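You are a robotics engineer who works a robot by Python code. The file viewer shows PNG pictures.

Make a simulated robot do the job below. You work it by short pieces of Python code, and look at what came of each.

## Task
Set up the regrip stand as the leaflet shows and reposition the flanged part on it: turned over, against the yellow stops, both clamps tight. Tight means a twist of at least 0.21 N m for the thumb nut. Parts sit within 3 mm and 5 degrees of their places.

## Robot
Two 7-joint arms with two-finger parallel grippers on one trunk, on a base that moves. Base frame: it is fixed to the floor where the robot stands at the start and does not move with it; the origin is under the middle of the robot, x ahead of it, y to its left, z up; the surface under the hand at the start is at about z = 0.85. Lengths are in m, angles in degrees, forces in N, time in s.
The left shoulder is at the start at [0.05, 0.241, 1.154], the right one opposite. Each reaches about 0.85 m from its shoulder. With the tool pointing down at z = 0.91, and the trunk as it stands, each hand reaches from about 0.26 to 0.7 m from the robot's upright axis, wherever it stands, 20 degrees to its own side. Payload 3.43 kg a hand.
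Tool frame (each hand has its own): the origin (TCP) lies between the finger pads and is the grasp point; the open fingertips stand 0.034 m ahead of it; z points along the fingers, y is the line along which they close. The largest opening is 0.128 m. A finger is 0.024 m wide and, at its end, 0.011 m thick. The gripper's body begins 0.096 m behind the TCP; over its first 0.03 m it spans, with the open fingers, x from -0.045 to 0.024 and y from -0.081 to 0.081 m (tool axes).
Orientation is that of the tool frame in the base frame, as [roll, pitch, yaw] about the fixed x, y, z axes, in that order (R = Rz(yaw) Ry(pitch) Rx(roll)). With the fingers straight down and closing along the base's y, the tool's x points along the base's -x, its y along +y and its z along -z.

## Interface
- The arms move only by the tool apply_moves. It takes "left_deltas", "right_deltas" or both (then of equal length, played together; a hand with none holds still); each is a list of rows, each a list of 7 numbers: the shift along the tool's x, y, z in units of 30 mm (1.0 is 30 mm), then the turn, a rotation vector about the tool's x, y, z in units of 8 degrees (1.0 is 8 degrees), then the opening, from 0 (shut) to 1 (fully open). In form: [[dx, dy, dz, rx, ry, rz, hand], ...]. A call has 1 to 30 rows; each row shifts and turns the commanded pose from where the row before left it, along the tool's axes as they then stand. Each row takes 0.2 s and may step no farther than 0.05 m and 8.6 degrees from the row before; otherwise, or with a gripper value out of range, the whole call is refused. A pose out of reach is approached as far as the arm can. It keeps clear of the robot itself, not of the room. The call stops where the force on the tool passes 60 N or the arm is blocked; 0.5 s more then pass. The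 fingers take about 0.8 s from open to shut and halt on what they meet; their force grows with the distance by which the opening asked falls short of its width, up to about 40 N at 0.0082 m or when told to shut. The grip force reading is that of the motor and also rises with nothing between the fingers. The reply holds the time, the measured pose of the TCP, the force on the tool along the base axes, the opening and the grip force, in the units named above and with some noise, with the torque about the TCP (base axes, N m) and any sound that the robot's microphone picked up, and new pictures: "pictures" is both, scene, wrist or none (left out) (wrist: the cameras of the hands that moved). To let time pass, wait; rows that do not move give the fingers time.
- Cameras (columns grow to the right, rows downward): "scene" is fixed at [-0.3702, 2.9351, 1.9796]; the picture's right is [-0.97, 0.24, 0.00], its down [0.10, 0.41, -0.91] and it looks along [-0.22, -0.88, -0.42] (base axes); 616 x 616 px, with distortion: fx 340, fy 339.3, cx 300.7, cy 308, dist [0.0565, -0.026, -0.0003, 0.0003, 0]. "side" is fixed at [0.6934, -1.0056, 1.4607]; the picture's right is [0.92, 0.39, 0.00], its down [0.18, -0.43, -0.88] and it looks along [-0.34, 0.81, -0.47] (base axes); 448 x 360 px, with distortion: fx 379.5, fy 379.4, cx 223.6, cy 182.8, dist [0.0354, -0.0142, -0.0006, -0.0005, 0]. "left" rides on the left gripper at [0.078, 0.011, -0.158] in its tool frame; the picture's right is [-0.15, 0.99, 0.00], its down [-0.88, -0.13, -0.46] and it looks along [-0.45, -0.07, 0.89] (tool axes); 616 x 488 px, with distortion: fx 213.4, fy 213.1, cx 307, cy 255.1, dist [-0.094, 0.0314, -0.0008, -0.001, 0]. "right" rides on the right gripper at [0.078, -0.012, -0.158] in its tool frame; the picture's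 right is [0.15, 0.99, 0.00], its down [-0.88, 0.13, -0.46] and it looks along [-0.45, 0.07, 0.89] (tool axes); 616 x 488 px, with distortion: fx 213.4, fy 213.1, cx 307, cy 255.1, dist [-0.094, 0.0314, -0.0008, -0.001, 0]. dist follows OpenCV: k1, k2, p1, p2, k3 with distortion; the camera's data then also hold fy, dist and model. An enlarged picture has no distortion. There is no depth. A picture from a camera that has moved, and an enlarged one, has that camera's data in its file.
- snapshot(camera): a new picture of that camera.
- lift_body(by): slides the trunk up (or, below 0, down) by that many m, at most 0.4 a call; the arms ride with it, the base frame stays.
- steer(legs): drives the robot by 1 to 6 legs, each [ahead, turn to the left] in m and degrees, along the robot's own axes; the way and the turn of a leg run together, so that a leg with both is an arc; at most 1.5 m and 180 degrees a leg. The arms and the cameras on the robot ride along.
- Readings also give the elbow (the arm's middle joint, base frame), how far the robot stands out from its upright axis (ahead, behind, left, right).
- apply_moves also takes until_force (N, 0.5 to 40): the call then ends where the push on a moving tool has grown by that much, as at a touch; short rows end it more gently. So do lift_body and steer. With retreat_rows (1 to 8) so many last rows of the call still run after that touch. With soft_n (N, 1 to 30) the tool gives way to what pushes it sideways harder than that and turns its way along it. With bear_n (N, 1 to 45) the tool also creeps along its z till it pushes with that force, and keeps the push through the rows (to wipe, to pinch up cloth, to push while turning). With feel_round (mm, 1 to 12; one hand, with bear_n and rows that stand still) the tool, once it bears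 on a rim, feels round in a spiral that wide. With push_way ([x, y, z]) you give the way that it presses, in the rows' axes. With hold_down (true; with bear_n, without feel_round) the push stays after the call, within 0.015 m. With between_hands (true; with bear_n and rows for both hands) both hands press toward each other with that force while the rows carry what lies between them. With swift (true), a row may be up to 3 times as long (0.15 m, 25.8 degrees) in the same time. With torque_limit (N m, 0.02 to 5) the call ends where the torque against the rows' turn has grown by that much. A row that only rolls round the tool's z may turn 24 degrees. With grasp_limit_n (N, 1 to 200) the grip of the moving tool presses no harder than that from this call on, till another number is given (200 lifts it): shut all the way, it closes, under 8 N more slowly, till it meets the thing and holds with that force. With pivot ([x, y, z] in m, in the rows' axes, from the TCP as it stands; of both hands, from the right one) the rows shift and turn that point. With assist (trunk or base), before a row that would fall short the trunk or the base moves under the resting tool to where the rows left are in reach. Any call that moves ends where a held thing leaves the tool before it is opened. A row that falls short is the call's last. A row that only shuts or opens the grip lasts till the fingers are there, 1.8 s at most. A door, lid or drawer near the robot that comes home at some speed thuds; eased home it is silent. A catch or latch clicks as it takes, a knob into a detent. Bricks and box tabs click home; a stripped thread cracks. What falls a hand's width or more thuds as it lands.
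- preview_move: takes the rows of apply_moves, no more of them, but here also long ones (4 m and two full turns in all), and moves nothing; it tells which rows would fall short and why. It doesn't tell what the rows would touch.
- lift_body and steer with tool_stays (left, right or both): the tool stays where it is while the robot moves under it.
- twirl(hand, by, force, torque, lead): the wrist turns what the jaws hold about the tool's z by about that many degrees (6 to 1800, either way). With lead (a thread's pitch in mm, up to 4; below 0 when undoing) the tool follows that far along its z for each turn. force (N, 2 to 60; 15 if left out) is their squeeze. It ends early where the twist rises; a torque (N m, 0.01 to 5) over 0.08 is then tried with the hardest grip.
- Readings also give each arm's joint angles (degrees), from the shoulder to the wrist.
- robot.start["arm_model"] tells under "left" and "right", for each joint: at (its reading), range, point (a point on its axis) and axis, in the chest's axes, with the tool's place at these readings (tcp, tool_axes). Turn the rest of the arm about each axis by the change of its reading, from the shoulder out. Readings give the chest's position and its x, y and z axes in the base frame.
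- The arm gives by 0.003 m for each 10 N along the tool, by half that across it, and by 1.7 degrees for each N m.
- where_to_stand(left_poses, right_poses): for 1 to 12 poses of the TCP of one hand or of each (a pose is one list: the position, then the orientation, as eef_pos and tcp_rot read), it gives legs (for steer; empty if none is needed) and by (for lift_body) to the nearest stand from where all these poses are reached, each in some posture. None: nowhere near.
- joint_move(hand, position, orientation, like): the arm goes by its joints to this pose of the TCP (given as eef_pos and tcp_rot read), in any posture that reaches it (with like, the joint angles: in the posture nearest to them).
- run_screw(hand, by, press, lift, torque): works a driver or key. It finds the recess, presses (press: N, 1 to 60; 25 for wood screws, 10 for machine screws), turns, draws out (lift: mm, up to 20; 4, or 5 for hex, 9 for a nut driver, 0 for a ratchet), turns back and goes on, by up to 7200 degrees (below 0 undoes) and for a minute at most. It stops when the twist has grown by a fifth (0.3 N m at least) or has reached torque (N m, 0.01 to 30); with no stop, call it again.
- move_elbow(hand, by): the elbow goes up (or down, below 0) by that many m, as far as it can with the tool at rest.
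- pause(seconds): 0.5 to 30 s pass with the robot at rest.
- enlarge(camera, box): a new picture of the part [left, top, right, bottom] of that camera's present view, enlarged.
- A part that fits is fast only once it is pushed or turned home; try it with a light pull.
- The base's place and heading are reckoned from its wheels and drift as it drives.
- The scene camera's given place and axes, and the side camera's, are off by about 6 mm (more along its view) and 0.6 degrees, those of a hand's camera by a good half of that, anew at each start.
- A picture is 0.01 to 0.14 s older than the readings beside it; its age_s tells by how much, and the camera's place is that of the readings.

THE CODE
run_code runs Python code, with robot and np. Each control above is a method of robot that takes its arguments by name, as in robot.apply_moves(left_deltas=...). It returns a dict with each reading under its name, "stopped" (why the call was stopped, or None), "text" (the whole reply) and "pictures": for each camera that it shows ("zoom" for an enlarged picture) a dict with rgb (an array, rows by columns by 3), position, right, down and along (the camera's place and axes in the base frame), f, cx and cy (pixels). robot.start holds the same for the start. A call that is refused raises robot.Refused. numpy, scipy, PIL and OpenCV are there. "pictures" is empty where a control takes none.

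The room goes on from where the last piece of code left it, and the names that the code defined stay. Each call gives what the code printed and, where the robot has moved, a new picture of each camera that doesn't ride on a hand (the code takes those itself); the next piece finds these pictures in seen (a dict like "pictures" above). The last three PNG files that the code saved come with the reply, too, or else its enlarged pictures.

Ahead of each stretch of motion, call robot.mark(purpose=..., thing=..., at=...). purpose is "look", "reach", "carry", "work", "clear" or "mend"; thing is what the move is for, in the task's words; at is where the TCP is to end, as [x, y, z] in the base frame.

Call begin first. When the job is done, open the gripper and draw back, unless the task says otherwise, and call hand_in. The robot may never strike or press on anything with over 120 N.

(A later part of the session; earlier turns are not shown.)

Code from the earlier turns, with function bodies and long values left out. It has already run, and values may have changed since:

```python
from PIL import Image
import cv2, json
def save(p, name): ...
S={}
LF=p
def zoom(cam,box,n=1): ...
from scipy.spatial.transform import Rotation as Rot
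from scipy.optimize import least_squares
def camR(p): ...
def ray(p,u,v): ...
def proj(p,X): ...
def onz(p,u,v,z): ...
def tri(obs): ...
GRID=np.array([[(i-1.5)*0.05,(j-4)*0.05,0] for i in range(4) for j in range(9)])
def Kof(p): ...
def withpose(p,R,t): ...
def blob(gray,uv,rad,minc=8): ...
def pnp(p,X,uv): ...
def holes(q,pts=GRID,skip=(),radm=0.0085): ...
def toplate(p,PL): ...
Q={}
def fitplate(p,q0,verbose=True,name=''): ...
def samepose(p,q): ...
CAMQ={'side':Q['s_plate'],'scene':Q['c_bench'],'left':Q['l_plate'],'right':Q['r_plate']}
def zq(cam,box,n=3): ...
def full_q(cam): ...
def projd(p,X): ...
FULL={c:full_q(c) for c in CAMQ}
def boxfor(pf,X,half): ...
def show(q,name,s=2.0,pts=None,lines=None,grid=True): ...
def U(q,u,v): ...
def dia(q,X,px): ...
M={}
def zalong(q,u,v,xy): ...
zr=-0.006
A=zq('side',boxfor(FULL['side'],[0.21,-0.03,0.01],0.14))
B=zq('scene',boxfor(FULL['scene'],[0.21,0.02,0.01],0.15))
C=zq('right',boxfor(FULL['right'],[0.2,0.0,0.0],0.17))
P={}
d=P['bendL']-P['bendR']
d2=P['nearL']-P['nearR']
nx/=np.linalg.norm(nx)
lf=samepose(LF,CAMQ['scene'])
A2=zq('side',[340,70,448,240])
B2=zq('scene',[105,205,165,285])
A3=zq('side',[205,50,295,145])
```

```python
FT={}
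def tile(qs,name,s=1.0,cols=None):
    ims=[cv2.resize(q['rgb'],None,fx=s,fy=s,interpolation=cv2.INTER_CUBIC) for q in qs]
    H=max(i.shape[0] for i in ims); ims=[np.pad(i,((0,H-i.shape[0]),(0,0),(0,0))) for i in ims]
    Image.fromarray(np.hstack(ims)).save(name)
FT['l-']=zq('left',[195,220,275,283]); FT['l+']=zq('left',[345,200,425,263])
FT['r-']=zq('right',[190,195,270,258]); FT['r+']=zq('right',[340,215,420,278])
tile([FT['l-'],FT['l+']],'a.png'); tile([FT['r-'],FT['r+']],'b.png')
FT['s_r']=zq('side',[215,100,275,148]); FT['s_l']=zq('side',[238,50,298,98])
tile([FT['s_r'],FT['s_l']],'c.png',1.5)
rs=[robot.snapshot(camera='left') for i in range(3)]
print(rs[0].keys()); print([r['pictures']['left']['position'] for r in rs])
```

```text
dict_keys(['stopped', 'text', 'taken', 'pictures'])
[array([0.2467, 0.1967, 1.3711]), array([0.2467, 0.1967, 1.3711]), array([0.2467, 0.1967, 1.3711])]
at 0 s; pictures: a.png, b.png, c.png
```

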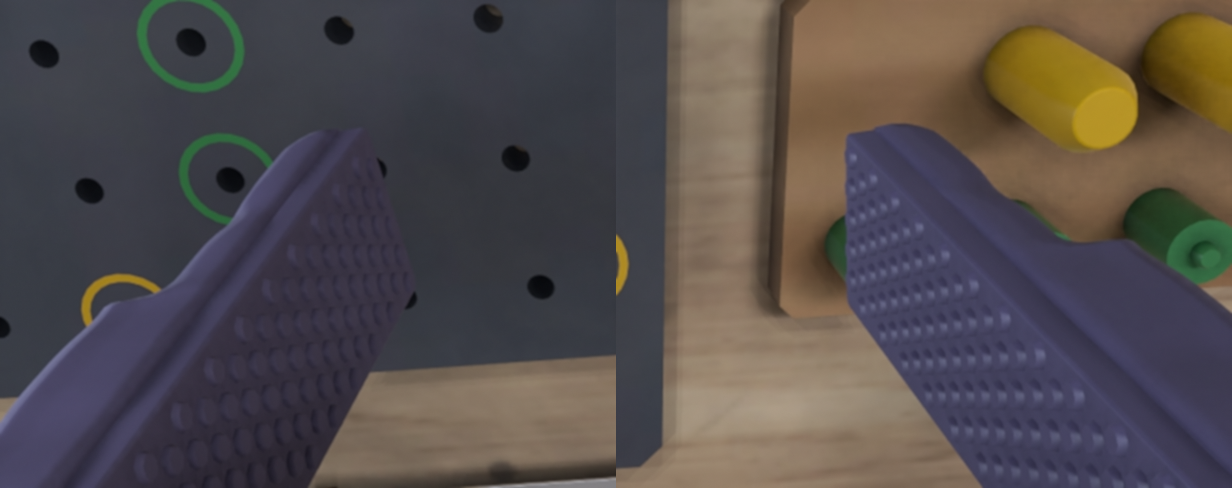

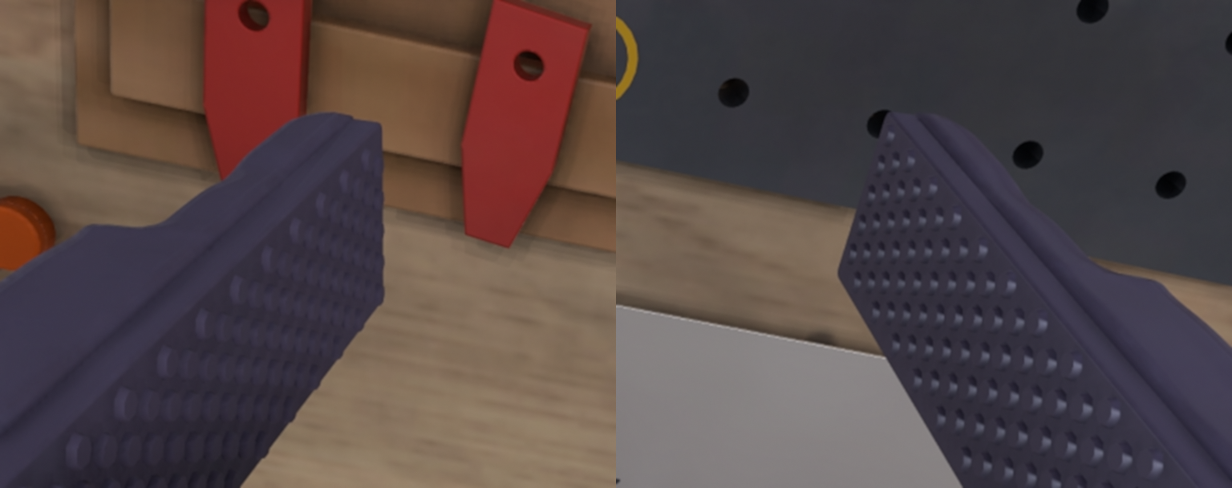

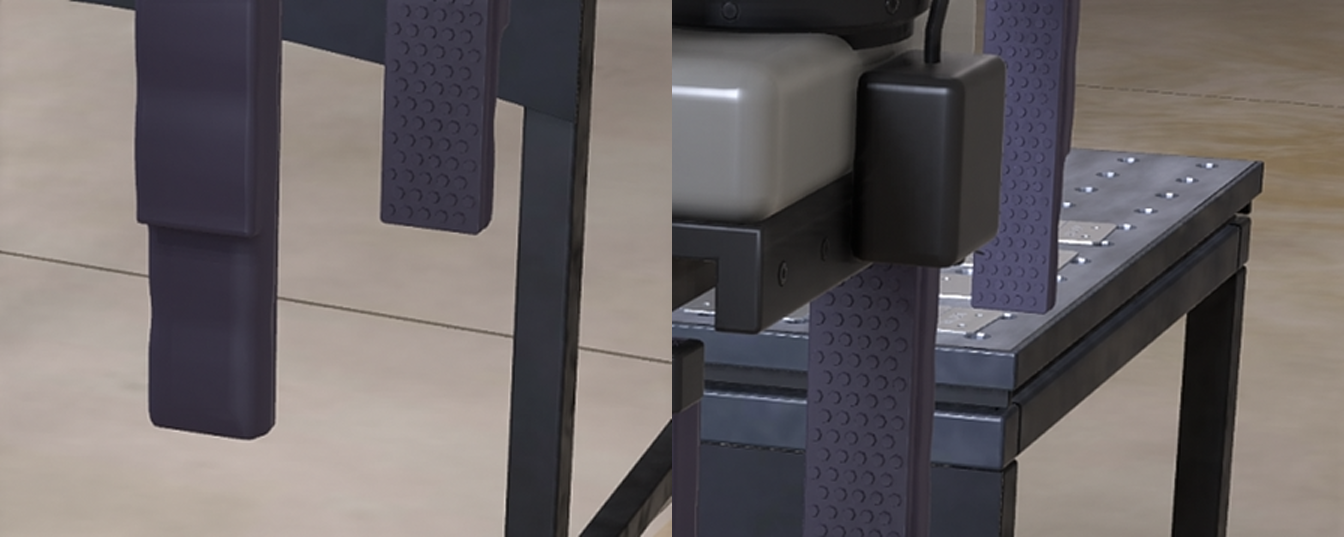

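```python
def T(R,t):
    M=np.eye(4);M[:3,:3]=R;M[:3,3]=t;return M
def inv(M): return np.linalg.inv(M)
def orth(R):
    U_,_,Vt=np.linalg.svd(R);return U_@Vt
def Tcam(p): return T(orth(camR(p)),np.array(p['position'],float))
def Ttool(r,h): return T(Rot.from_euler('xyz',r[h+'_tcp_rot'],degrees=True).as_matrix(),r[h+'_eef_pos'])
def dT(x): return T(Rot.from_rotvec(x[:3]).as_matrix(),x[3:6])
def lg(M): return np.r_[Rot.from_matrix(M[:3,:3]).as_rotvec(),M[:3,3]]
def ap(M,X): return np.atleast_2d(X)@M[:3,:3].T+M[:3,3]
def withT(p,M): return withpose(p,M[:3,:3],M[:3,3])
st=robot.start
for h in ['left','right']:
    X=inv(Ttool(st,h))@Tcam(S[h]); print(h,st[h+'_eef_pos'],st[h+'_tcp_rot']);print(X)
tipobs={'left':[(FT['l-'],(366,128),(0.012,-0.064)),(FT['l-'],(415,288),(-0.012,-0.064)),(FT['l+'],(846-616,134),(0.012,0.064)),(FT['l+'],(847-616,298),(-0.012,0.064))],
 'right':[(FT['r-'],(381,122),(0.012,-0.064)),(FT['r-'],(384,298),(-0.012,-0.064)),(FT['r+'],(889-616,111),(0.012,0.064)),(FT['r+'],(838-616,273),(-0.012,0.064))]}
sideobs={'right':[(FT['s_r'],(380/1.5,222/1.5),(0.012,0.064)),(FT['s_r'],(480/1.5,235/1.5),(-0.012,0.064))],'left':[(FT['s_l'],((971-672)/1.5,307/1.5),(0.012,0.064)),(FT['s_l'],((1047-672)/1.5,314/1.5),(-0.012,0.064))]}
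for h in tipobs:
    Tt=Ttool(st,h); Tc=Tcam(S[h])
    for q,uv,xy in tipobs[h]:
        qq=withT(q,inv(Tt)@Tc); print(h,xy,onz(qq,*uv,0.034))
for h,i0 in [('right',2),('left',2)]:
    for k in range(2):
        print(h,tri([(tipobs[h][i0+k][0],*tipobs[h][i0+k][1]),(sideobs[h][k][0],*sideobs[h][k][1])]), ap(Ttool(st,h),[*sideobs[h][k][2],0.034]))
```

```text
left [0.3239, 0.1861, 1.2126] [180.0, -0.2, -180.0]
[[-0.1461 -0.8807 -0.4505  0.0778]
 [ 0.9893 -0.1299 -0.067   0.0106]
 [ 0.0005 -0.4555  0.8902 -0.1582]
 [ 0.      0.      0.      1.    ]]
right [0.3984, -0.1863, 1.1876] [-180.0, 0.1, -180.0]
[[ 0.1456 -0.881  -0.4501  0.0757]
 [ 0.9893  0.1292  0.0672 -0.0119]
 [-0.001  -0.4551  0.8904 -0.1588]
 [ 0.      0.      0.      1.    ]]
left (0.012, -0.064) [ 0.0104 -0.0637  0.034 ]
left (-0.012, -0.064) [-0.0134 -0.0637  0.034 ]
left (0.012, 0.064) [0.0116 0.0657 0.034 ]
left (-0.012, 0.064) [-0.011   0.0658  0.034 ]
right (0.012, -0.064) [ 0.0158 -0.0666  0.034 ]
right (-0.012, -0.064) [-0.0077 -0.0662  0.034 ]
right (0.012, 0.064) [0.0163 0.0646 0.034 ]
right (-0.012, 0.064) [-0.0071  0.0646  0.034 ]
right (array([-0.0125, -0.1694,  0.2851]), [0.3, 0.3]) [[ 0.3865 -0.1223  1.1536]]
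right (array([ 0.0111, -0.1675,  0.2849]), [0.1, 0.1]) [[ 0.4105 -0.1223  1.1536]]
left (array([-0.1156,  0.1956,  0.3098]), [0.1, 0.1]) [[0.3118 0.2501 1.1786]]
left (array([-0.0924,  0.1975,  0.3094]), [0.4, 0.4]) [[0.3358 0.2501 1.1786]]
at 0 s; pictures: none, as the robot has not moved
```

```python
XN={'left':T(orth(np.array([[-0.146,0.9893,0],[-0.881,-0.1298,-0.4553],[-0.4503,-0.067,0.8903]]).T),[0.078,0.0114,-0.158]),
    'right':T(orth(np.array([[0.146,0.9893,0],[-0.881,0.1298,-0.4553],[-0.4503,0.067,0.8903]]).T),[0.078,-0.0116,-0.158])}
def tool_from_cam(p,h): return Tcam(p)@inv(XN[h])
def meas(h): return tool_from_cam(robot.snapshot(camera=h)['pictures'][h],h)
def ps(M): return '%s %s'%(np.round(M[:3,3],4),np.round(Rot.from_matrix(M[:3,:3]).as_euler('xyz',degrees=True),2))
for h in XN: print(h,ps(meas(h)))
DOWN=np.diag([-1.,1,-1])
def Rz(a): return Rot.from_euler('z',a,degrees=True).as_matrix()
def Rx(a): return Rot.from_euler('x',a,degrees=True).as_matrix()
def Ry(a): return Rot.from_euler('y',a,degrees=True).as_matrix()
PLB={h:T(Rz(-4.1),[0.4128,0.0465,0.8685]) for h in XN}
def pp(h,x,y,z,yaw=0): return PLB[h]@T(Rz(yaw)@DOWN,[x,y,z])
CMD={h:meas(h) for h in XN}; OPEN={'left':0.128,'right':0.128}
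def rowsof(T0,Ts,ws):
    rows=[];c=T0
    for M,w in zip(Ts,ws):
        d=lg(inv(c)@M); rows.append([*(d[3:]/0.03),*(np.degrees(d[:3])/8),float(np.clip(w/0.128,0,1))]); c=M
    return [[float(x) for x in r] for r in rows]
def prev(h,Ts,T0=None):
    rows=rowsof(CMD[h] if T0 is None else T0,Ts,[0.04]*len(Ts))
    return robot.preview_move(**{h+'_deltas':rows})
r=prev('left',[pp('left',0.0226,0.2956,0.12),pp('left',0.0226,0.2956,0.04),pp('left',0.0226,0.4456,0.04),pp('left',0.0226,0.4456,0.12),pp('left',0.16,0.38,0.016),pp('left',-0.033,0.445,0.05),pp('left',0.025,0.1,0.1),pp('left',-0.025,0.1,0.04),pp('left',-0.025,-0.1,0.04),pp('left',0.075,-0.15,0.05),pp('left',0.075,-0.15,0.12)])
print(r['text']); print(r.keys())
r=prev('right',[pp('right',0.1595,-0.49,0.12),pp('right',0.1595,-0.49,0.016),pp('right',-0.03,-0.42,0.04),pp('right',-0.03,-0.31,0.02),pp('right',-0.075,-0.1,0.15),pp('right',-0.075,-0.1,0.05),pp('right',-0.075,0.1,0.15),pp('right',-0.075,0.1,0.05)])
print(r['text'])
```

```text
left [0.3242 0.1853 1.2128] [-179.99   -0.19  179.99]
right [ 0.4006 -0.1865  1.1884] [179.96   0.08 179.98]
left hand would fall short: row 10, 11 (row 10: the arm would meet the other arm; short by 0.078 m and 0.0 degrees; another posture of the arm reaches the last pose; with assist the robot looks for a place from which the rows are in reach)
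dict_keys(['stopped', 'text', 'left hand would fall short', 'pictures'])
right hand would fall short: row 7, 8 (row 7: the arm would meet the other arm; short by 0.095 m and 0.0 degrees; the last pose is in reach with the trunk moved by 0.05 m; with assist the robot looks for a place from which the rows are in reach)
at 0 s; pictures: scene, side
```

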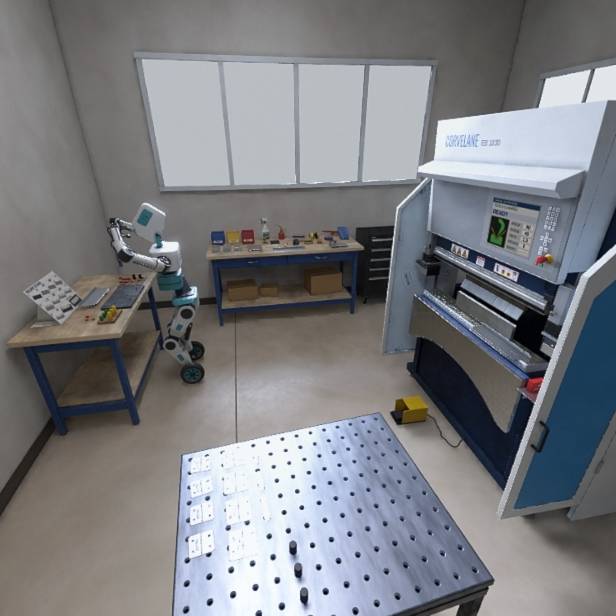

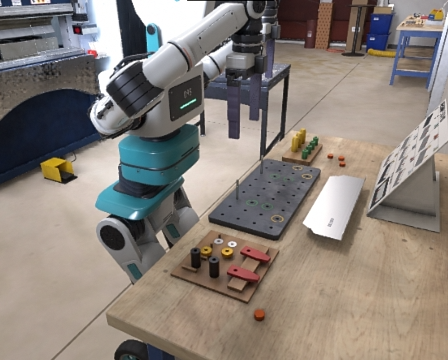

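```python
from scipy.spatial.transform import Slerp
def interp(A,B,t):
    d=Rot.from_matrix(A[:3,:3].T@B[:3,:3]).as_rotvec()
    return T(A[:3,:3]@Rot.from_rotvec(d*t).as_matrix(),A[:3,3]*(1-t)+B[:3,3]*t)
def densify(Ts,ws,blend):
    n=len(Ts); L=[np.linalg.norm(Ts[i+1][:3,3]-Ts[i][:3,3]) for i in range(n-1)]
    bl=[0]+list(blend if np.iterable(blend) else [blend]*(n-2))+[0]
    out=[];wo=[]
    fr=lambda i,k: 0 if L[i]<1e-6 else min(bl[k]/L[i],0.5)
    for i in range(n-1):
        a,b=fr(i,i),1-fr(i,i+1)
        for t in np.linspace(a,b,25): out.append(interp(Ts[i],Ts[i+1],t)); wo.append(ws[i]*(1-t)+ws[i+1]*t)
        if i<n-2 and bl[i+1]>0:
            c=fr(i+1,i+1); P0=interp(Ts[i],Ts[i+1],b);P2=interp(Ts[i+1],Ts[i+2],c); w0=ws[i]*(1-b)+ws[i+1]*b; w2=ws[i+1]*(1-c)+ws[i+2]*c
            for t in np.linspace(0,1,20)[1:-1]:
                out.append(interp(interp(P0,Ts[i+1],t),interp(Ts[i+1],P2,t),t)); wo.append((1-t)**2*w0+2*t*(1-t)*ws[i+1]+t*t*w2)
    return out,np.array(wo)
def plan(h,way,ws=None,blend=0.03,step=0.04,astep=7.0,n=None,T0=None,w0=None):
    Ts=[CMD[h] if T0 is None else T0]+list(way); w0=OPEN[h] if w0 is None else w0
    ws=[w0]+([w0]*len(way) if ws is None else (list(ws) if np.iterable(ws) else [ws]*len(way)))
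    D,W=densify(Ts,ws,blend)
    ds=[max(np.linalg.norm(D[i+1][:3,3]-D[i][:3,3])/step,np.degrees(np.linalg.norm(lg(inv(D[i])@D[i+1])[:3]))/astep)+1e-9 for i in range(len(D)-1)]
    s=np.r_[0,np.cumsum(ds)];Ltot=s[-1]
    ramp=[0.3,0.65]
    if n is None: n=max(1,int(np.ceil(Ltot+2*(len(ramp)-sum(ramp)))) if Ltot>1.9 else int(np.ceil(Ltot/0.475)))
    v=np.array([min(([*ramp,1][min(k,2)]),([*ramp,1][min(n-1-k,2)])) for k in range(n)],float); sk=np.cumsum(v)/v.sum()*Ltot
    outT=[];outw=[]
    for x in sk:
        i=min(np.searchsorted(s,x,side='right')-1,len(D)-2); t=np.clip((x-s[i])/(s[i+1]-s[i]),0,1)
        outT.append(interp(D[i],D[i+1],t)); outw.append(W[i]*(1-t)+W[i+1]*t)
    outT[-1]=Ts[-1];outw[-1]=ws[-1]
    return outT,outw
LAST={}
def brief(r,hs):
    s='t=%.1f stopped=%s'%(r['t'],r['stopped'])
    for h in hs: s+='\n  %s pos %s rot %s F %s Tq %s w %.4f gf %.1f'%(h,r[h+'_eef_pos'],r[h+'_tcp_rot'],r[h+'_force'],r[h+'_ft_torque'],r[h+'_grip_width'],r[h+'_finger_force'])
    known={'stopped','text','t','pictures','trunk travel left (down, up)','robot x, y, heading','stands out','chest position','chest axes'}|{h+'_'+k for h in ['left','right'] for k in ['eef_pos','tcp_rot','force','ft_torque','grip_width','finger_force','joint angles','elbow']}
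    for k in r:
        if k not in known: s+='\n  %s: %s'%(k,r[k])
    print(s)
def run(plans,quiet=False,**kw):
    n=max(len(p[0]) for p in plans.values()); rows={}
    for h,(Ts,ws) in plans.items():
        Ts=list(Ts)+[Ts[-1]]*(n-len(Ts)); ws=list(ws)+[ws[-1]]*(n-len(ws)); rows[h+'_deltas']=rowsof(CMD[h],Ts,ws)
    for a in range(0,n,30):
        r=robot.apply_moves(**{k:v[a:a+30] for k,v in rows.items()},**kw)
        if r['stopped']: break
    for h,(Ts,ws) in plans.items():
        OPEN[h]=ws[-1]; CMD[h]=Ts[-1]
    LAST['r']=r
    if not quiet: brief(r,plans.keys())
    return r
def mark(purpose,thing,M): robot.mark(purpose=purpose,thing=thing,at=[float(x) for x in np.round(M[:3,3],4)])
def pv(plans):
    n=max(len(p[0]) for p in plans.values()); rows={}
    for h,(Ts,ws) in plans.items():
        Ts=list(Ts)+[Ts[-1]]*(n-len(Ts)); ws=list(ws)+[ws[-1]]*(n-len(ws)); rows[h+'_deltas']=rowsof(CMD[h],Ts,ws)[:30]
    print(n,robot.preview_move(**rows)['text'])
# hand-eye from the plate pictures and the fingertips
XT={}
def handeye(h,Rct):
    def f(t): return np.concatenate([proj(withT(q,T(Rct,t)),[xy[0]*0.985,xy[1]*1.01,0.034])[0]-uv for q,uv,xy in tipobs[h]])
    s=least_squares(f,XN[h][:3,3],x_scale=0.001); print(h,s.x,np.round(s.fun,1)); return T(Rct,s.x)
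CMD={'left':T(DOWN,[0.3238,0.1856,1.2123]),'right':T(DOWN,[0.3998,-0.1862,1.1877])}
CMD0=dict(CMD)
for h in XN:
    XT[h]=handeye(h,DOWN.T@PLB[h][:3,:3]@orth(camR(CAMQ[h])))
    Tp=Tcam(CAMQ[h])@inv(XT[h]); print(' tool in plate',ps(Tp),' plate in base',ps(CMD[h]@inv(Tp)), np.degrees(lg(inv(XN[h])@XT[h])[:3]))
G=[(0.0226,0.2955+0.05*k) for k in range(4)]
pl={'left':plan('left',[pp('left',*G[0],0.14),pp('left',*G[0],0.095)],ws=[0.036,0.036]),'right':plan('right',[pp('right',0.1595,-0.4904,0.12)],ws=[0.04])}
pv(pl)
```

```text
left [ 0.0781  0.0113 -0.1581] [-0.9 -2.9  0.7 -3.6 -0.1 -0.6  0.3  7.2]
 tool in plate [-0.0995  0.1317  0.3448] [-180.     0.  -175.9]  plate in base [0.4136 0.0471 0.8675] [ 0.   0.  -4.1] [-0.0134 -0.5017  0.295 ]
right [ 0.0723 -0.0112 -0.1557] [ 1.2 -1.4 -0.8  1.5  0.1 -1.3 -0.6  1.4]
 tool in plate [ 0.0036 -0.2334  0.3205] [-180.     0.  -175.9]  plate in base [0.4129 0.0469 0.8672] [ 0.   0.  -4.1] [-0.5353  0.0019  0.2197]
12 every row is in reach
at 0 s; pictures: scene, side
```

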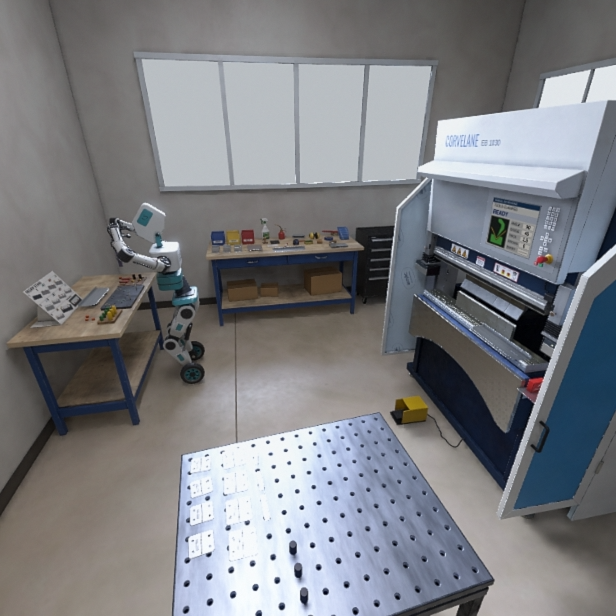

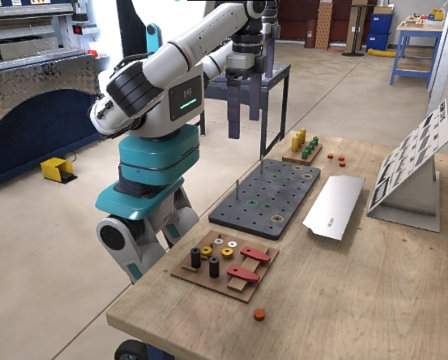

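```python
PLB={'left':T(Rz(-4.1),[0.4134,0.0471,0.8675]),'right':T(Rz(-4.1),[0.4129,0.0469,0.8673])}
pl={'left':plan('left',[pp('left',*G[0],0.15),pp('left',*G[0],0.09)],ws=[0.036,0.036]),'right':plan('right',[pp('right',0.1595,-0.4904,0.12)],ws=[0.04],n=12)}
mark('reach','green post',pl['left'][0][-1])
r=run(pl); print(r['text'])
def look(h,box=(0,0,616,488),n=2,fit=True,verbose=True):
    p=zoom(h,list(box),n)
    q0=withT(p,inv(PLB[h])@CMD[h]@XT[h])
    q0['raw']=p
    return q0
for h in XN:
    q=look(h,(60,30,560,426)); Q[h]=q
    show(q,h+'.png',1.6,pts=GRID)
    print(h,ps(CMD[h]),'|',ps(meas(h)))
```

```text
t=2.9 stopped=None
  left pos [0.4548, 0.3409, 0.9591] rot [179.9, -0.1, 176.0] F [-1.0, 0.6, 0.5] Tq [0.01, -0.02, 0.0] w 0.0360 gf 0.0
  right pos [0.5363, -0.4518, 0.9876] rot [179.9, -0.2, 176.0] F [0.5, -0.1, 0.0] Tq [-0.01, -0.03, 0.03] w 0.0399 gf 0.0
  left joints allow a turn about the tool's z of: [200.0, -140.0]
  right joints allow a turn about the tool's z of: [340.0, 0.0]
t: 2.9
left_eef_pos: [0.4548, 0.3409, 0.9591]
left_tcp_rot: [179.9, -0.1, 176.0]
left_force: [-1.0, 0.6, 0.5]
left_ft_torque: [0.01, -0.02, 0.0]
left_grip_width: 0.036
left_finger_force: 0.0
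left_joint angles: [108.5, 62.2, -106.5, 100.9, 98.3, -88.5, 33.2]
left_elbow: [0.2067, 0.5067, 1.1994]
right_eef_pos: [0.5363, -0.4518, 0.9876]
right_tcp_rot: [179.9, -0.2, 176.0]
right_force: [0.5, -0.1, 0.0]
right_ft_torque: [-0.01, -0.03, 0.03]
right_grip_width: 0.0399
right_finger_force: 0.0
right_joint angles: [106.0, 54.7, -103.8, 65.1, -81.3, 93.4, -166.4]
right_elbow: [0.2378, -0.4848, 1.2053]
left joints allow a turn about the tool's z of: [200.0, -140.0]
right joints allow a turn about the tool's z of: [340.0, 0.0]
trunk travel left (down, up): [-0.325, 0.076]
robot x, y, heading: [-0.0005, -0.002, -0.1]
stands out: [0.583, 0.28, 0.573, 0.546]
chest position: [0.0003, 0.0007, 1.1551]
chest axes: [[1.0, 0.0, 0.0001], [0.0, 1.0, 0.0], [-0.0001, 0.0, 1.0]]
left [0.4571 0.3402 0.9575] [180.    0.  175.9] | [0.4564 0.3406 0.9602] [179.89  -0.02 175.95]
right [ 0.5369 -0.4536  0.9873] [180.    0.  175.9] | [ 0.5371 -0.4532  0.9882] [180.    -0.18 176.03]
at 3 s; pictures: scene, side, left.png, right.png
```

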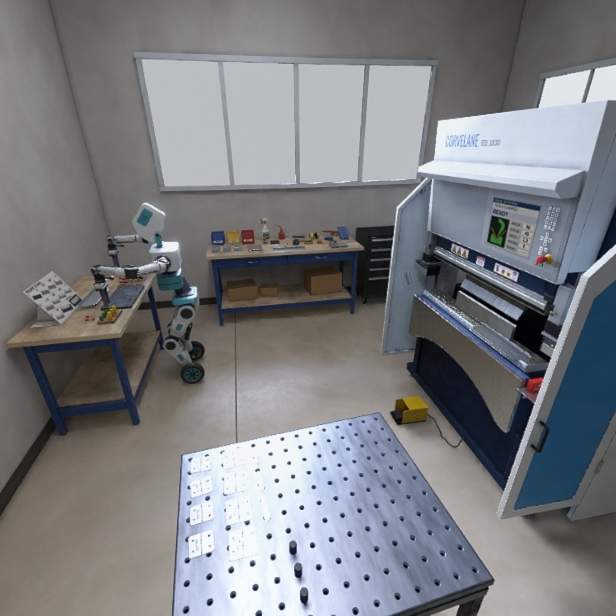

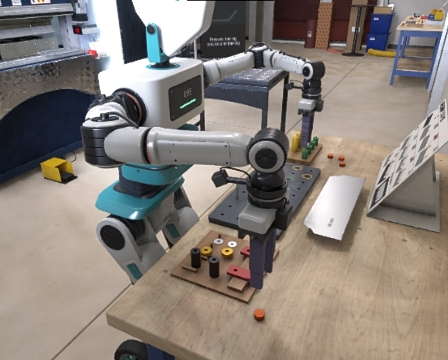

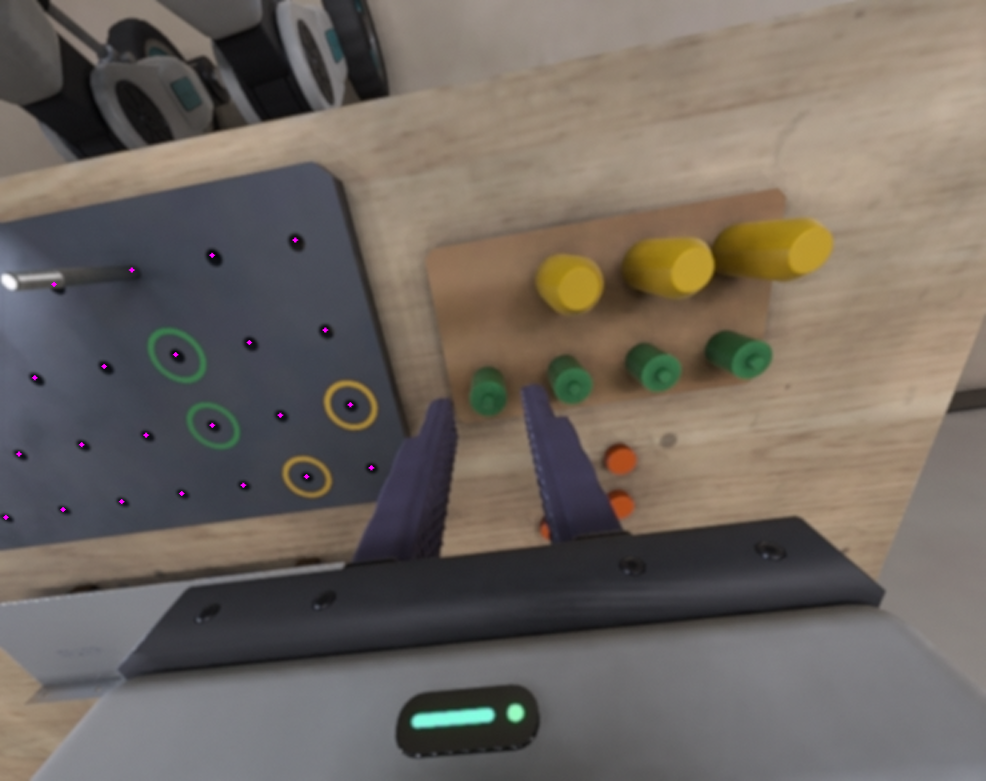

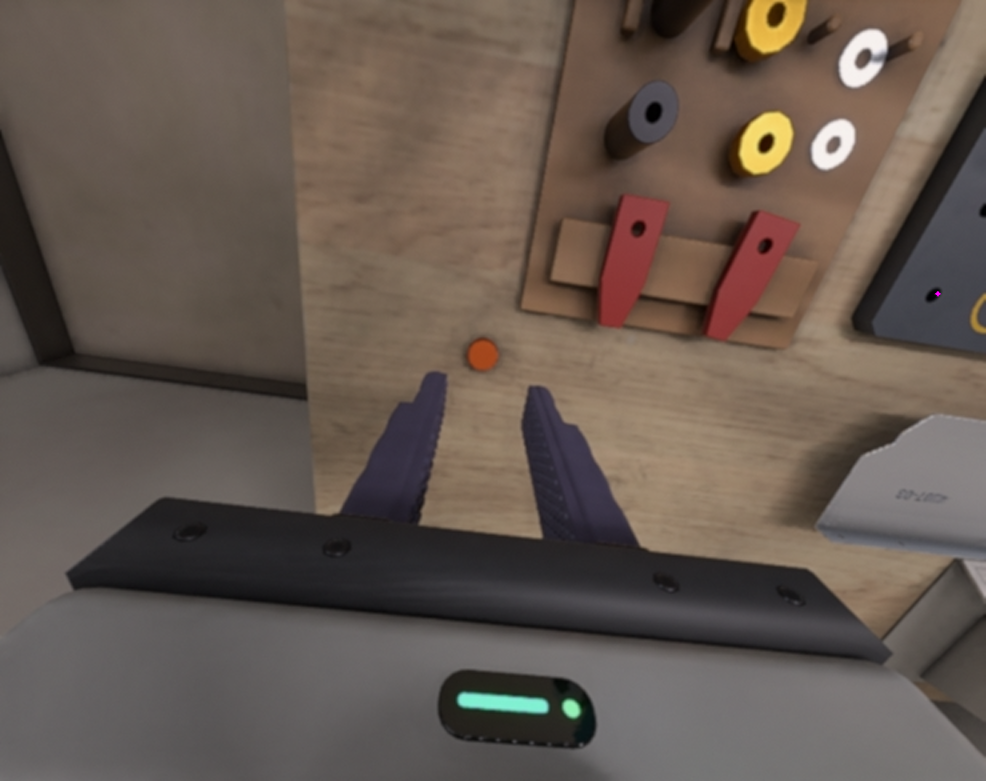

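```python
def gridbox(h,Tp,margin=12):
    pf=withT(FULL[h],Tp@XT[h]); c=(GRID-pf['position'])@camR(pf); ok=c[:,2]>0.05
    uv=projd(pf,GRID[ok]); ok2=(uv[:,0]>5)&(uv[:,0]<611)&(uv[:,1]>5)&(uv[:,1]<335)&(np.hypot(c[ok,0],c[ok,1])/c[ok,2]<1.45)
    uv=uv[ok2]
    return [int(max(0,uv[:,0].min()-margin)),int(max(0,uv[:,1].min()-margin)),int(min(616,uv[:,0].max()+margin)),int(min(488,uv[:,1].max()+margin))]
EXTRA={}
def locate(h,update=True,verbose=True,guess=None):
    Tp=inv(PLB[h])@CMD[h] if guess is None else guess
    p=zoom(h,gridbox(h,Tp),2); q=withT(p,Tp@XT[h])
    for it in range(3):
        hs=holes(q); ks=list(hs)
        if len(ks)<6: print('few holes',len(ks)); return None
        uv=np.array([hs[k] for k in ks]); q,res=pnp(q,GRID[ks],uv)
    for it in range(2):
        e=np.linalg.norm(res,axis=1); keep=e<max(0.35,2.5*np.median(e)); ks=[k for k,x in zip(ks,keep) if x]; uv=uv[keep]; q,res=pnp(q,GRID[ks],uv)
    Tm=Tcam(q)@inv(XT[h]); CAMQ[h]=q; FULL[h]=samepose(FULL[h],q)
    d=Tm[:3,3]-Tp[:3,3]; a=np.degrees(Rot.from_matrix(Tm[:3,:3]@Tp[:3,:3].T).as_rotvec())
    if verbose: print(h,'holes',len(ks),'rms %.2f'%res.std(),'TCP(plate)',Tm[:3,3],'err mm',np.round(d*1000,1),'rot',np.round(a,2))
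    if update: PLB[h]=T(PLB[h][:3,:3],CMD[h][:3,3]-PLB[h][:3,:3]@Tm[:3,3])
    LAST[h]=Tm
    return Tm
Tm=locate('left',update=False)
def circ(c,r,n=40,ax=np.eye(3)): 
    a=np.linspace(0,2*np.pi,n); return np.array(c)+r*(np.outer(np.cos(a),ax[:,0])+np.outer(np.sin(a),ax[:,1]))
def fingerlines(Tm,w):
    return [ap(Tm,[[0.012,s*w/2,0.0],[0.012,s*w/2,0.034],[-0.012,s*w/2,0.034],[-0.012,s*w/2,0.0]]) for s in (-1,1)]
Ls=fingerlines(Tm,0.036)+[circ([*g,0.032],0.011) for g in G]+[circ([-0.033,0.3455+0.05*k,0.06],0.009) for k in range(3)]
A=zq('side',boxfor(FULL['side'],[0.02,0.31,0.05],0.06)); B=zq('scene',boxfor(FULL['scene'],[0.02,0.33,0.05],0.08)); C=zq('left',boxfor(FULL['left'],[0.02,0.34,0.04],0.07))
show(A,'a.png',2.2,lines=Ls);show(B,'b.png',1.5,lines=Ls);show(C,'c.png',1.8,lines=Ls)
```

```text
left holes 24 rms 0.06 TCP(plate) [0.0214 0.2955 0.0918] err mm [-1.2 -0.   1.8] rot [ 0.16  0.06 -0.01]
at 3 s; pictures: a.png, b.png, c.png
```

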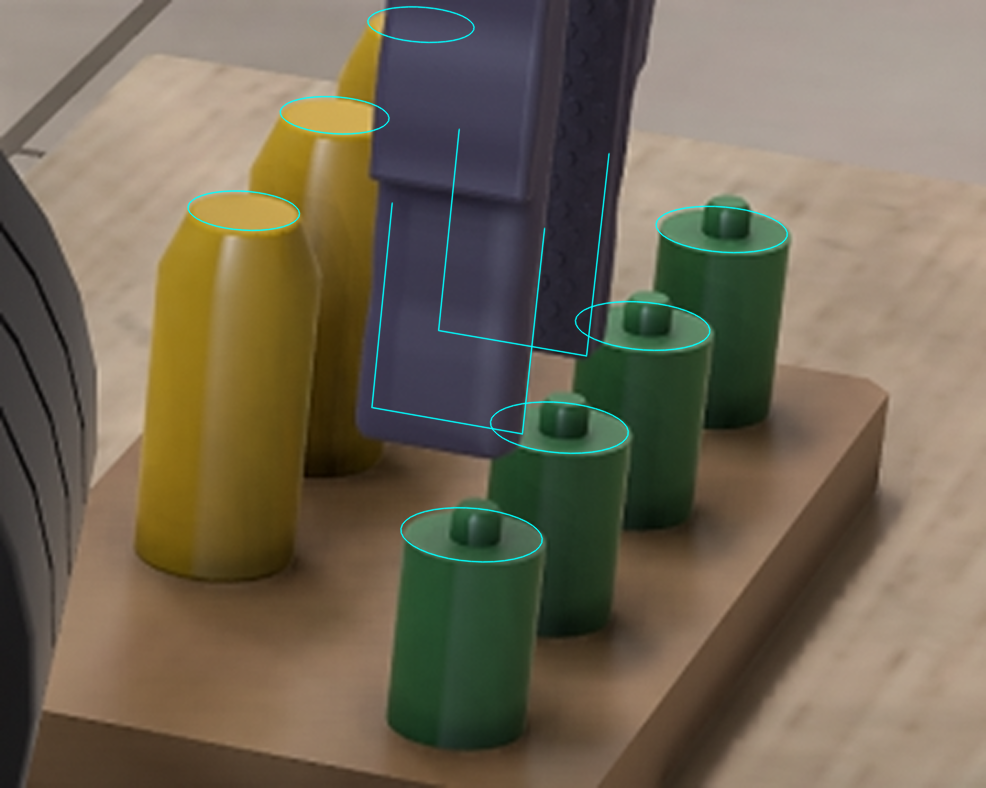

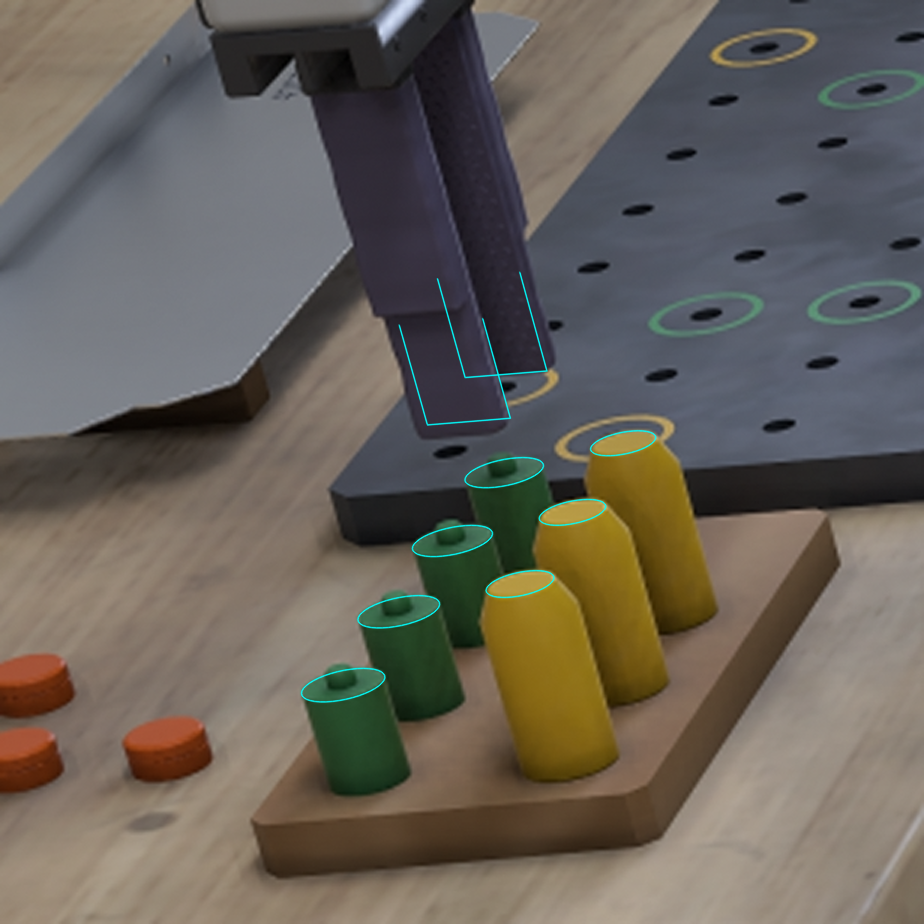

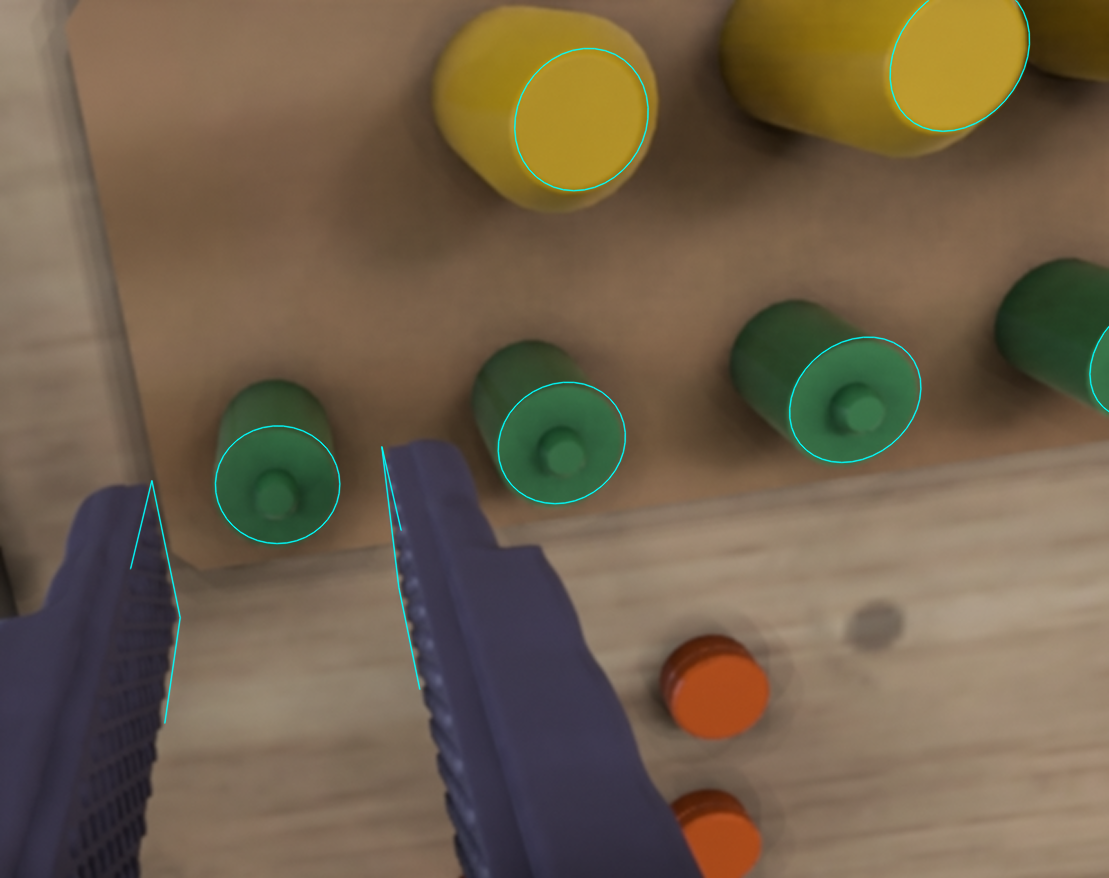

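```python
h='left'
locate(h)
def cat(*ps_):
    return ([t for p in ps_ for t in p[0]],[w for p in ps_ for w in p[1]])
def hold(M,w,n=1): return ([M]*n,[w]*n)
tg=pp(h,0.0226,0.2953,0.042)
mark('reach','green post',tg)
r=run({h:cat(plan(h,[tg],step=0.03),hold(tg,0.0,1),hold(tg,0.0,1))})
locate(h,update=False)
tg=pp(h,0.0226,0.2953,0.066)
mark('carry','green post',pp(h,0.025,-0.1,0.042))
r=run({h:plan(h,[tg],step=0.012)},until_force=20)
locate(h,update=False)
A=zq('side',boxfor(FULL['side'],[0.02,0.30,0.03],0.05)); show(A,'a.png',2)
```

```text
left holes 24 rms 0.06 TCP(plate) [0.0214 0.2955 0.0918] err mm [-1.2 -0.   1.8] rot [ 0.16  0.07 -0.01]
t=5.0 stopped=None
  left pos [0.4567, 0.3396, 0.9049] rot [179.9, -0.2, 176.0] F [0.2, 0.7, -0.4] Tq [0.0, 0.0, 0.02] w 0.0201 gf 39.9
  left_mean force: [0.32, 0.07, 0.28]
  right_mean force: [-0.24, -0.1, 0.4]
  left joints allow a turn about the tool's z of: [200.0, -140.0]
left holes 18 rms 0.06 TCP(plate) [0.0236 0.2942 0.0381] err mm [ 1.  -1.1 -3.9] rot [ 0.15  0.11 -0.  ]
t=6.7 stopped=None
  left pos [0.4565, 0.3394, 0.9307] rot [179.9, -0.1, 176.0] F [-0.6, -0.3, -0.5] Tq [0.0, 0.02, 0.02] w 0.0201 gf 40.2
  left joints allow a turn about the tool's z of: [200.0, -140.0]
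left holes 22 rms 0.06 TCP(plate) [0.0231 0.2946 0.0636] err mm [ 0.5 -0.7 -2.4] rot [ 0.17  0.09 -0.01]
at 7 s; pictures: scene, side, a.png
```

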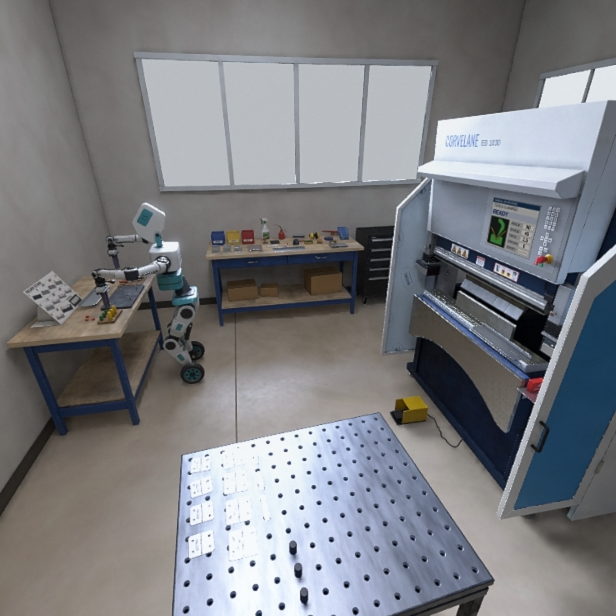

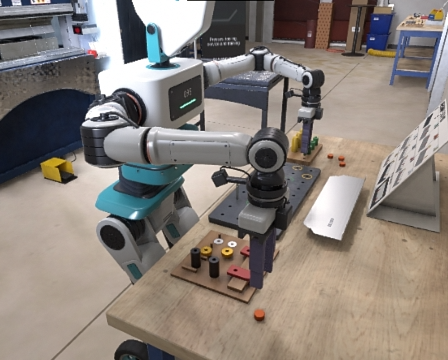

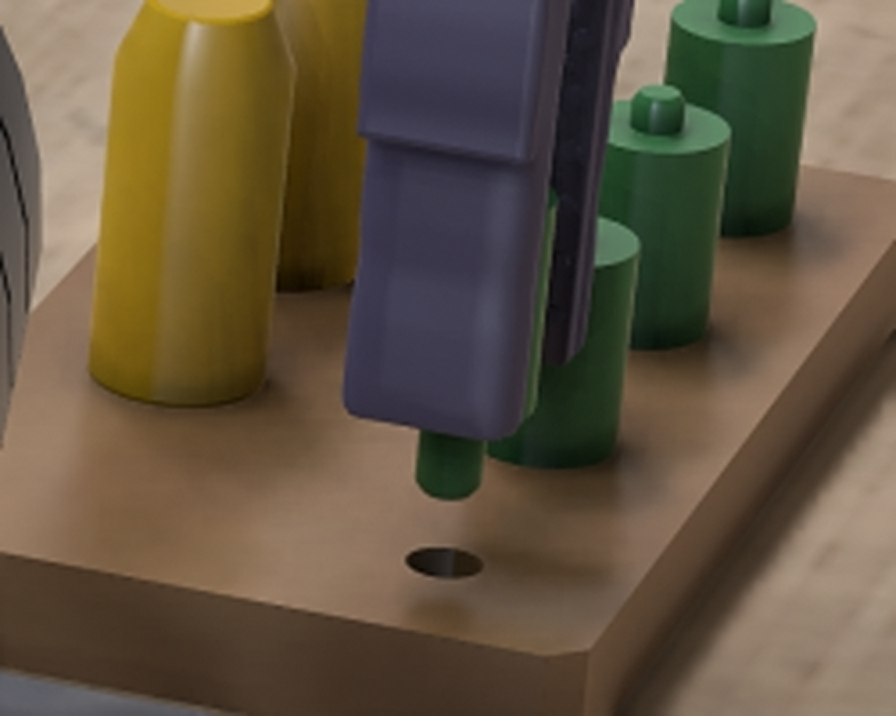

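```python
from scipy.ndimage import map_coordinates
def fitcircle(q,c,r,search=0.002,freer=True,angs=None,it=3,ax=np.eye(3),verbose=True):
    img=cv2.GaussianBlur(q['rgb'].astype(np.float32),(0,0),1.0); c=np.array(c,float)
    a=np.radians(np.arange(0,360,5) if angs is None else np.array(angs))
    dirs=np.outer(np.cos(a),ax[:,0])+np.outer(np.sin(a),ax[:,1])
    for k in range(it):
        sr=np.linspace(-search,search,81); P_=[];Wt=[]
        for d in dirs:
            uv=proj(q,c+np.outer(r+sr,d)); v=np.stack([map_coordinates(img[...,ch],[uv[:,1],uv[:,0]],order=1,mode='nearest') for ch in range(3)],1)
            g=np.linalg.norm(np.gradient(v,axis=0),axis=1); g=np.convolve(g,np.ones(5)/5,'same'); i=np.argmax(g[3:-3])+3
            P_.append((r+sr[i])*d); Wt.append(g[i])
        P_=np.array(P_)@ax[:,:2]
        f=lambda x:(np.linalg.norm(P_-x[:2]/1000,axis=1)-(x[2]/1000 if freer else r))*1000
        s=least_squares(f,[0,0,r*1000],loss='cauchy',f_scale=0.12)
        c=c+ax[:,:2]@s.x[:2]/1000
        if freer: r=s.x[2]/1000
        search=max(search*0.6,0.0007)
    inl=(abs(s.fun)<0.25).mean()
    if verbose: print('  circle',np.round(c*1000,2),'r %.2f'%(r*1000),'inliers %.2f'%inl)
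    return c,r,inl
def tview(h,X=(0,0,0.01),half=0.025,n=2):
    pf=withT(FULL[h],XT[h]); return withT(zoom(h,boxfor(pf,X,half),n),XT[h])
q=tview(h)
c,rr,_=fitcircle(q,[0.001,0,0.0061],0.011)
show(q,'a.png',1.5,lines=[circ(c,rr),circ(c+[0,0,0.032],rr)]+fingerlines(np.eye(4),0.022))
print(LAST['r']['chest position'],LAST['r']['left_joint angles'])
Tm=LAST['left']; cp=ap(Tm,c)[0]
A=zq('side',boxfor(FULL['side'],[0.02,0.30,0.03],0.04)); show(A,'b.png',2,lines=[circ(cp-[0,0,0.032],0.011),circ(cp-[0,0,0.046],0.0047),circ([0.0226,0.2953,0],0.0055)])
B=zq('scene',boxfor(FULL['scene'],[0.02,0.30,0.03],0.05)); show(B,'c.png',1.2,lines=[circ(cp-[0,0,0.032],0.011),circ(cp-[0,0,0.046],0.0047),circ([0.0226,0.2953,0],0.0055)])
```

```text
circle [0.49 0.08 6.1 ] r 10.91 inliers 0.74
[0.0004, 0.0007, 1.1551] [104.3, 62.2, -106.2, 100.9, 95.8, -85.5, 33.5]
at 7 s; pictures: a.png, b.png, c.png
```

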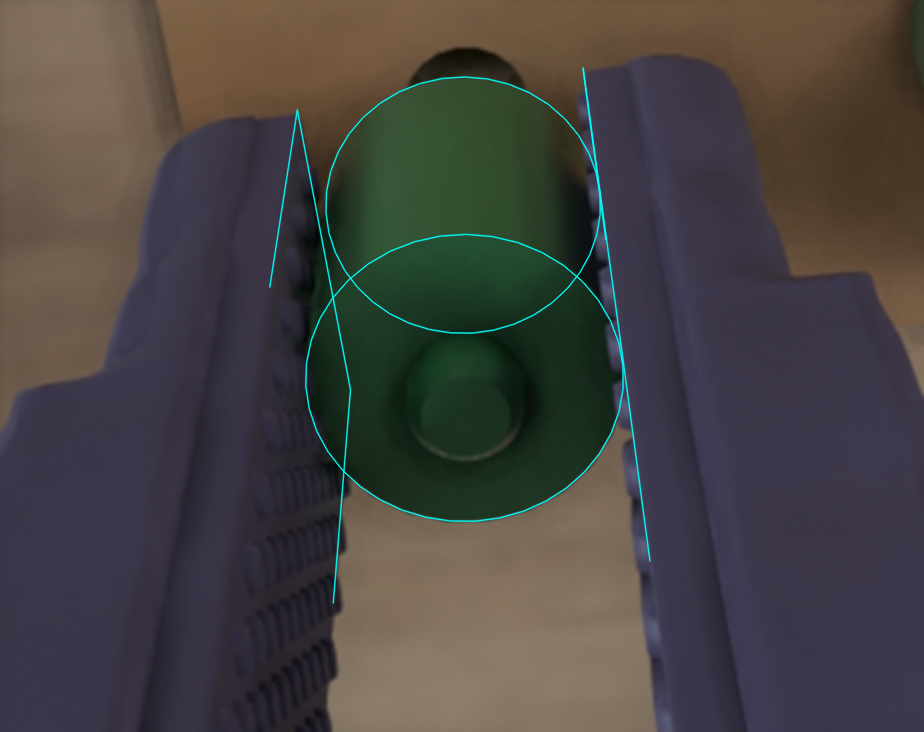

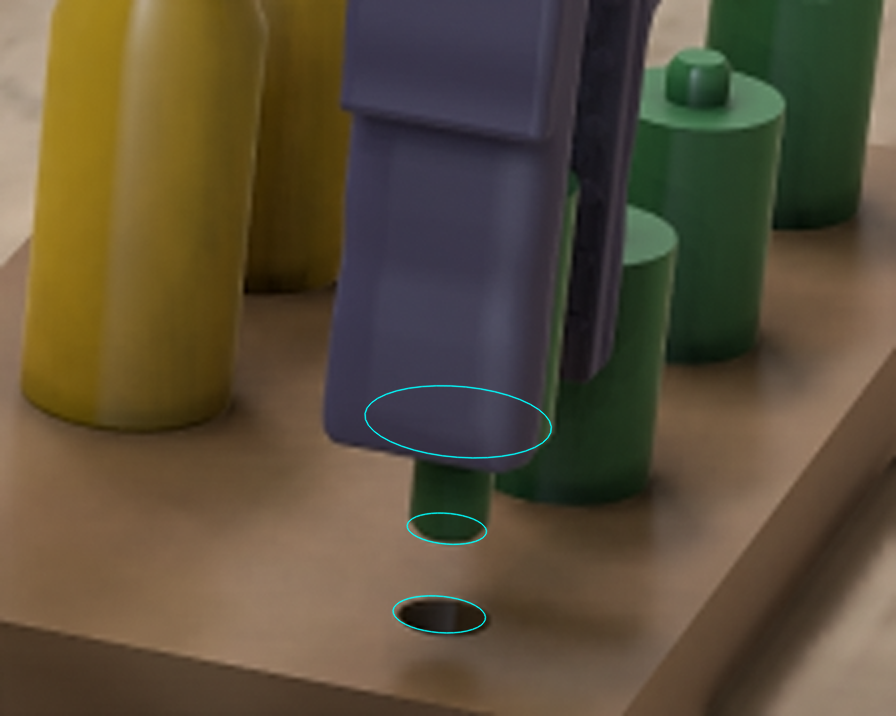

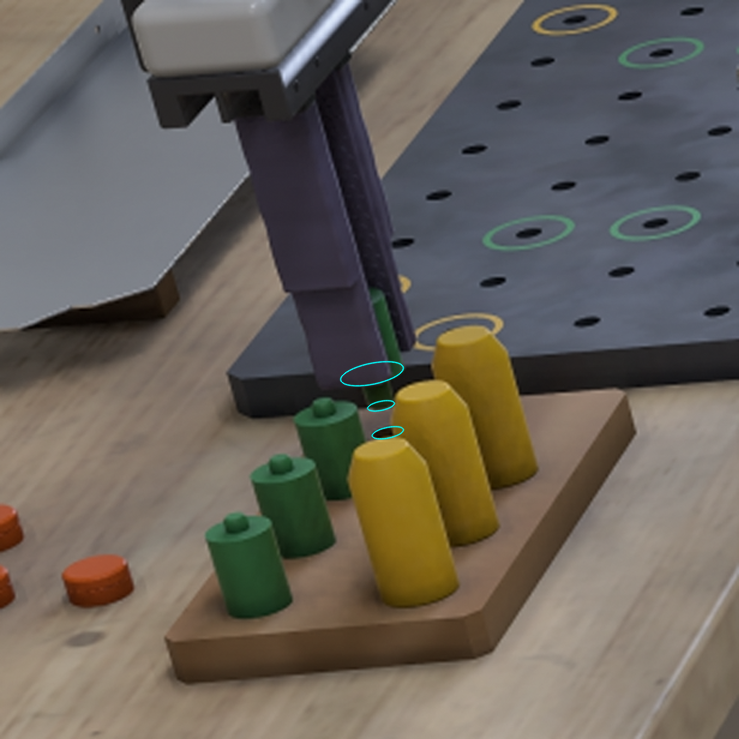

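```python
PLN={'left':T(Rz(-4.1),[0.4134+0.0007,0.0471+0.0006,0.8675+0.0004]),'right':PLB['right'].copy()}
PLB['left']=PLN['left'].copy()
HELD=np.array([0.0004,0.0001,0.0381])   # post base in the tool frame
def tcp_for(h,P_,off,yaw=0):
    R=Rz(yaw)@DOWN; return PLB[h]@T(R,np.array(P_)-R@off)
tg=tcp_for(h,[0.025,-0.1,0.020],HELD)
mark('carry','green post',tcp_for(h,[0.025,-0.1,0.0],HELD))
pl=plan(h,[pp(h,0.0226,0.28,0.095),pp(h,0.025,-0.085,0.095),tg],blend=0.04)
r=run({h:cat(pl,hold(tg,0,1))})
Tm=locate(h,update=False); print(r['chest position'],ap(Tm,HELD))
```

```text
t=9.8 stopped=None
  left pos [0.4331, -0.0552, 0.9254] rot [179.9, -0.1, 176.1] F [-0.1, 0.6, -0.4] Tq [0.02, 0.03, -0.03] w 0.0201 gf 40.1
  left joints allow a turn about the tool's z of: [240.0, -100.0]
left holes 28 rms 0.06 TCP(plate) [ 0.0281 -0.1005  0.058 ] err mm [ 2.7 -0.4 -0.1] rot [0.14 0.05 0.06]
[0.0004, 0.0007, 1.155] [[ 0.0277 -0.1003  0.0199]]
at 10 s; pictures: scene, side, 158_zoom.png, 159_zoom.png
```

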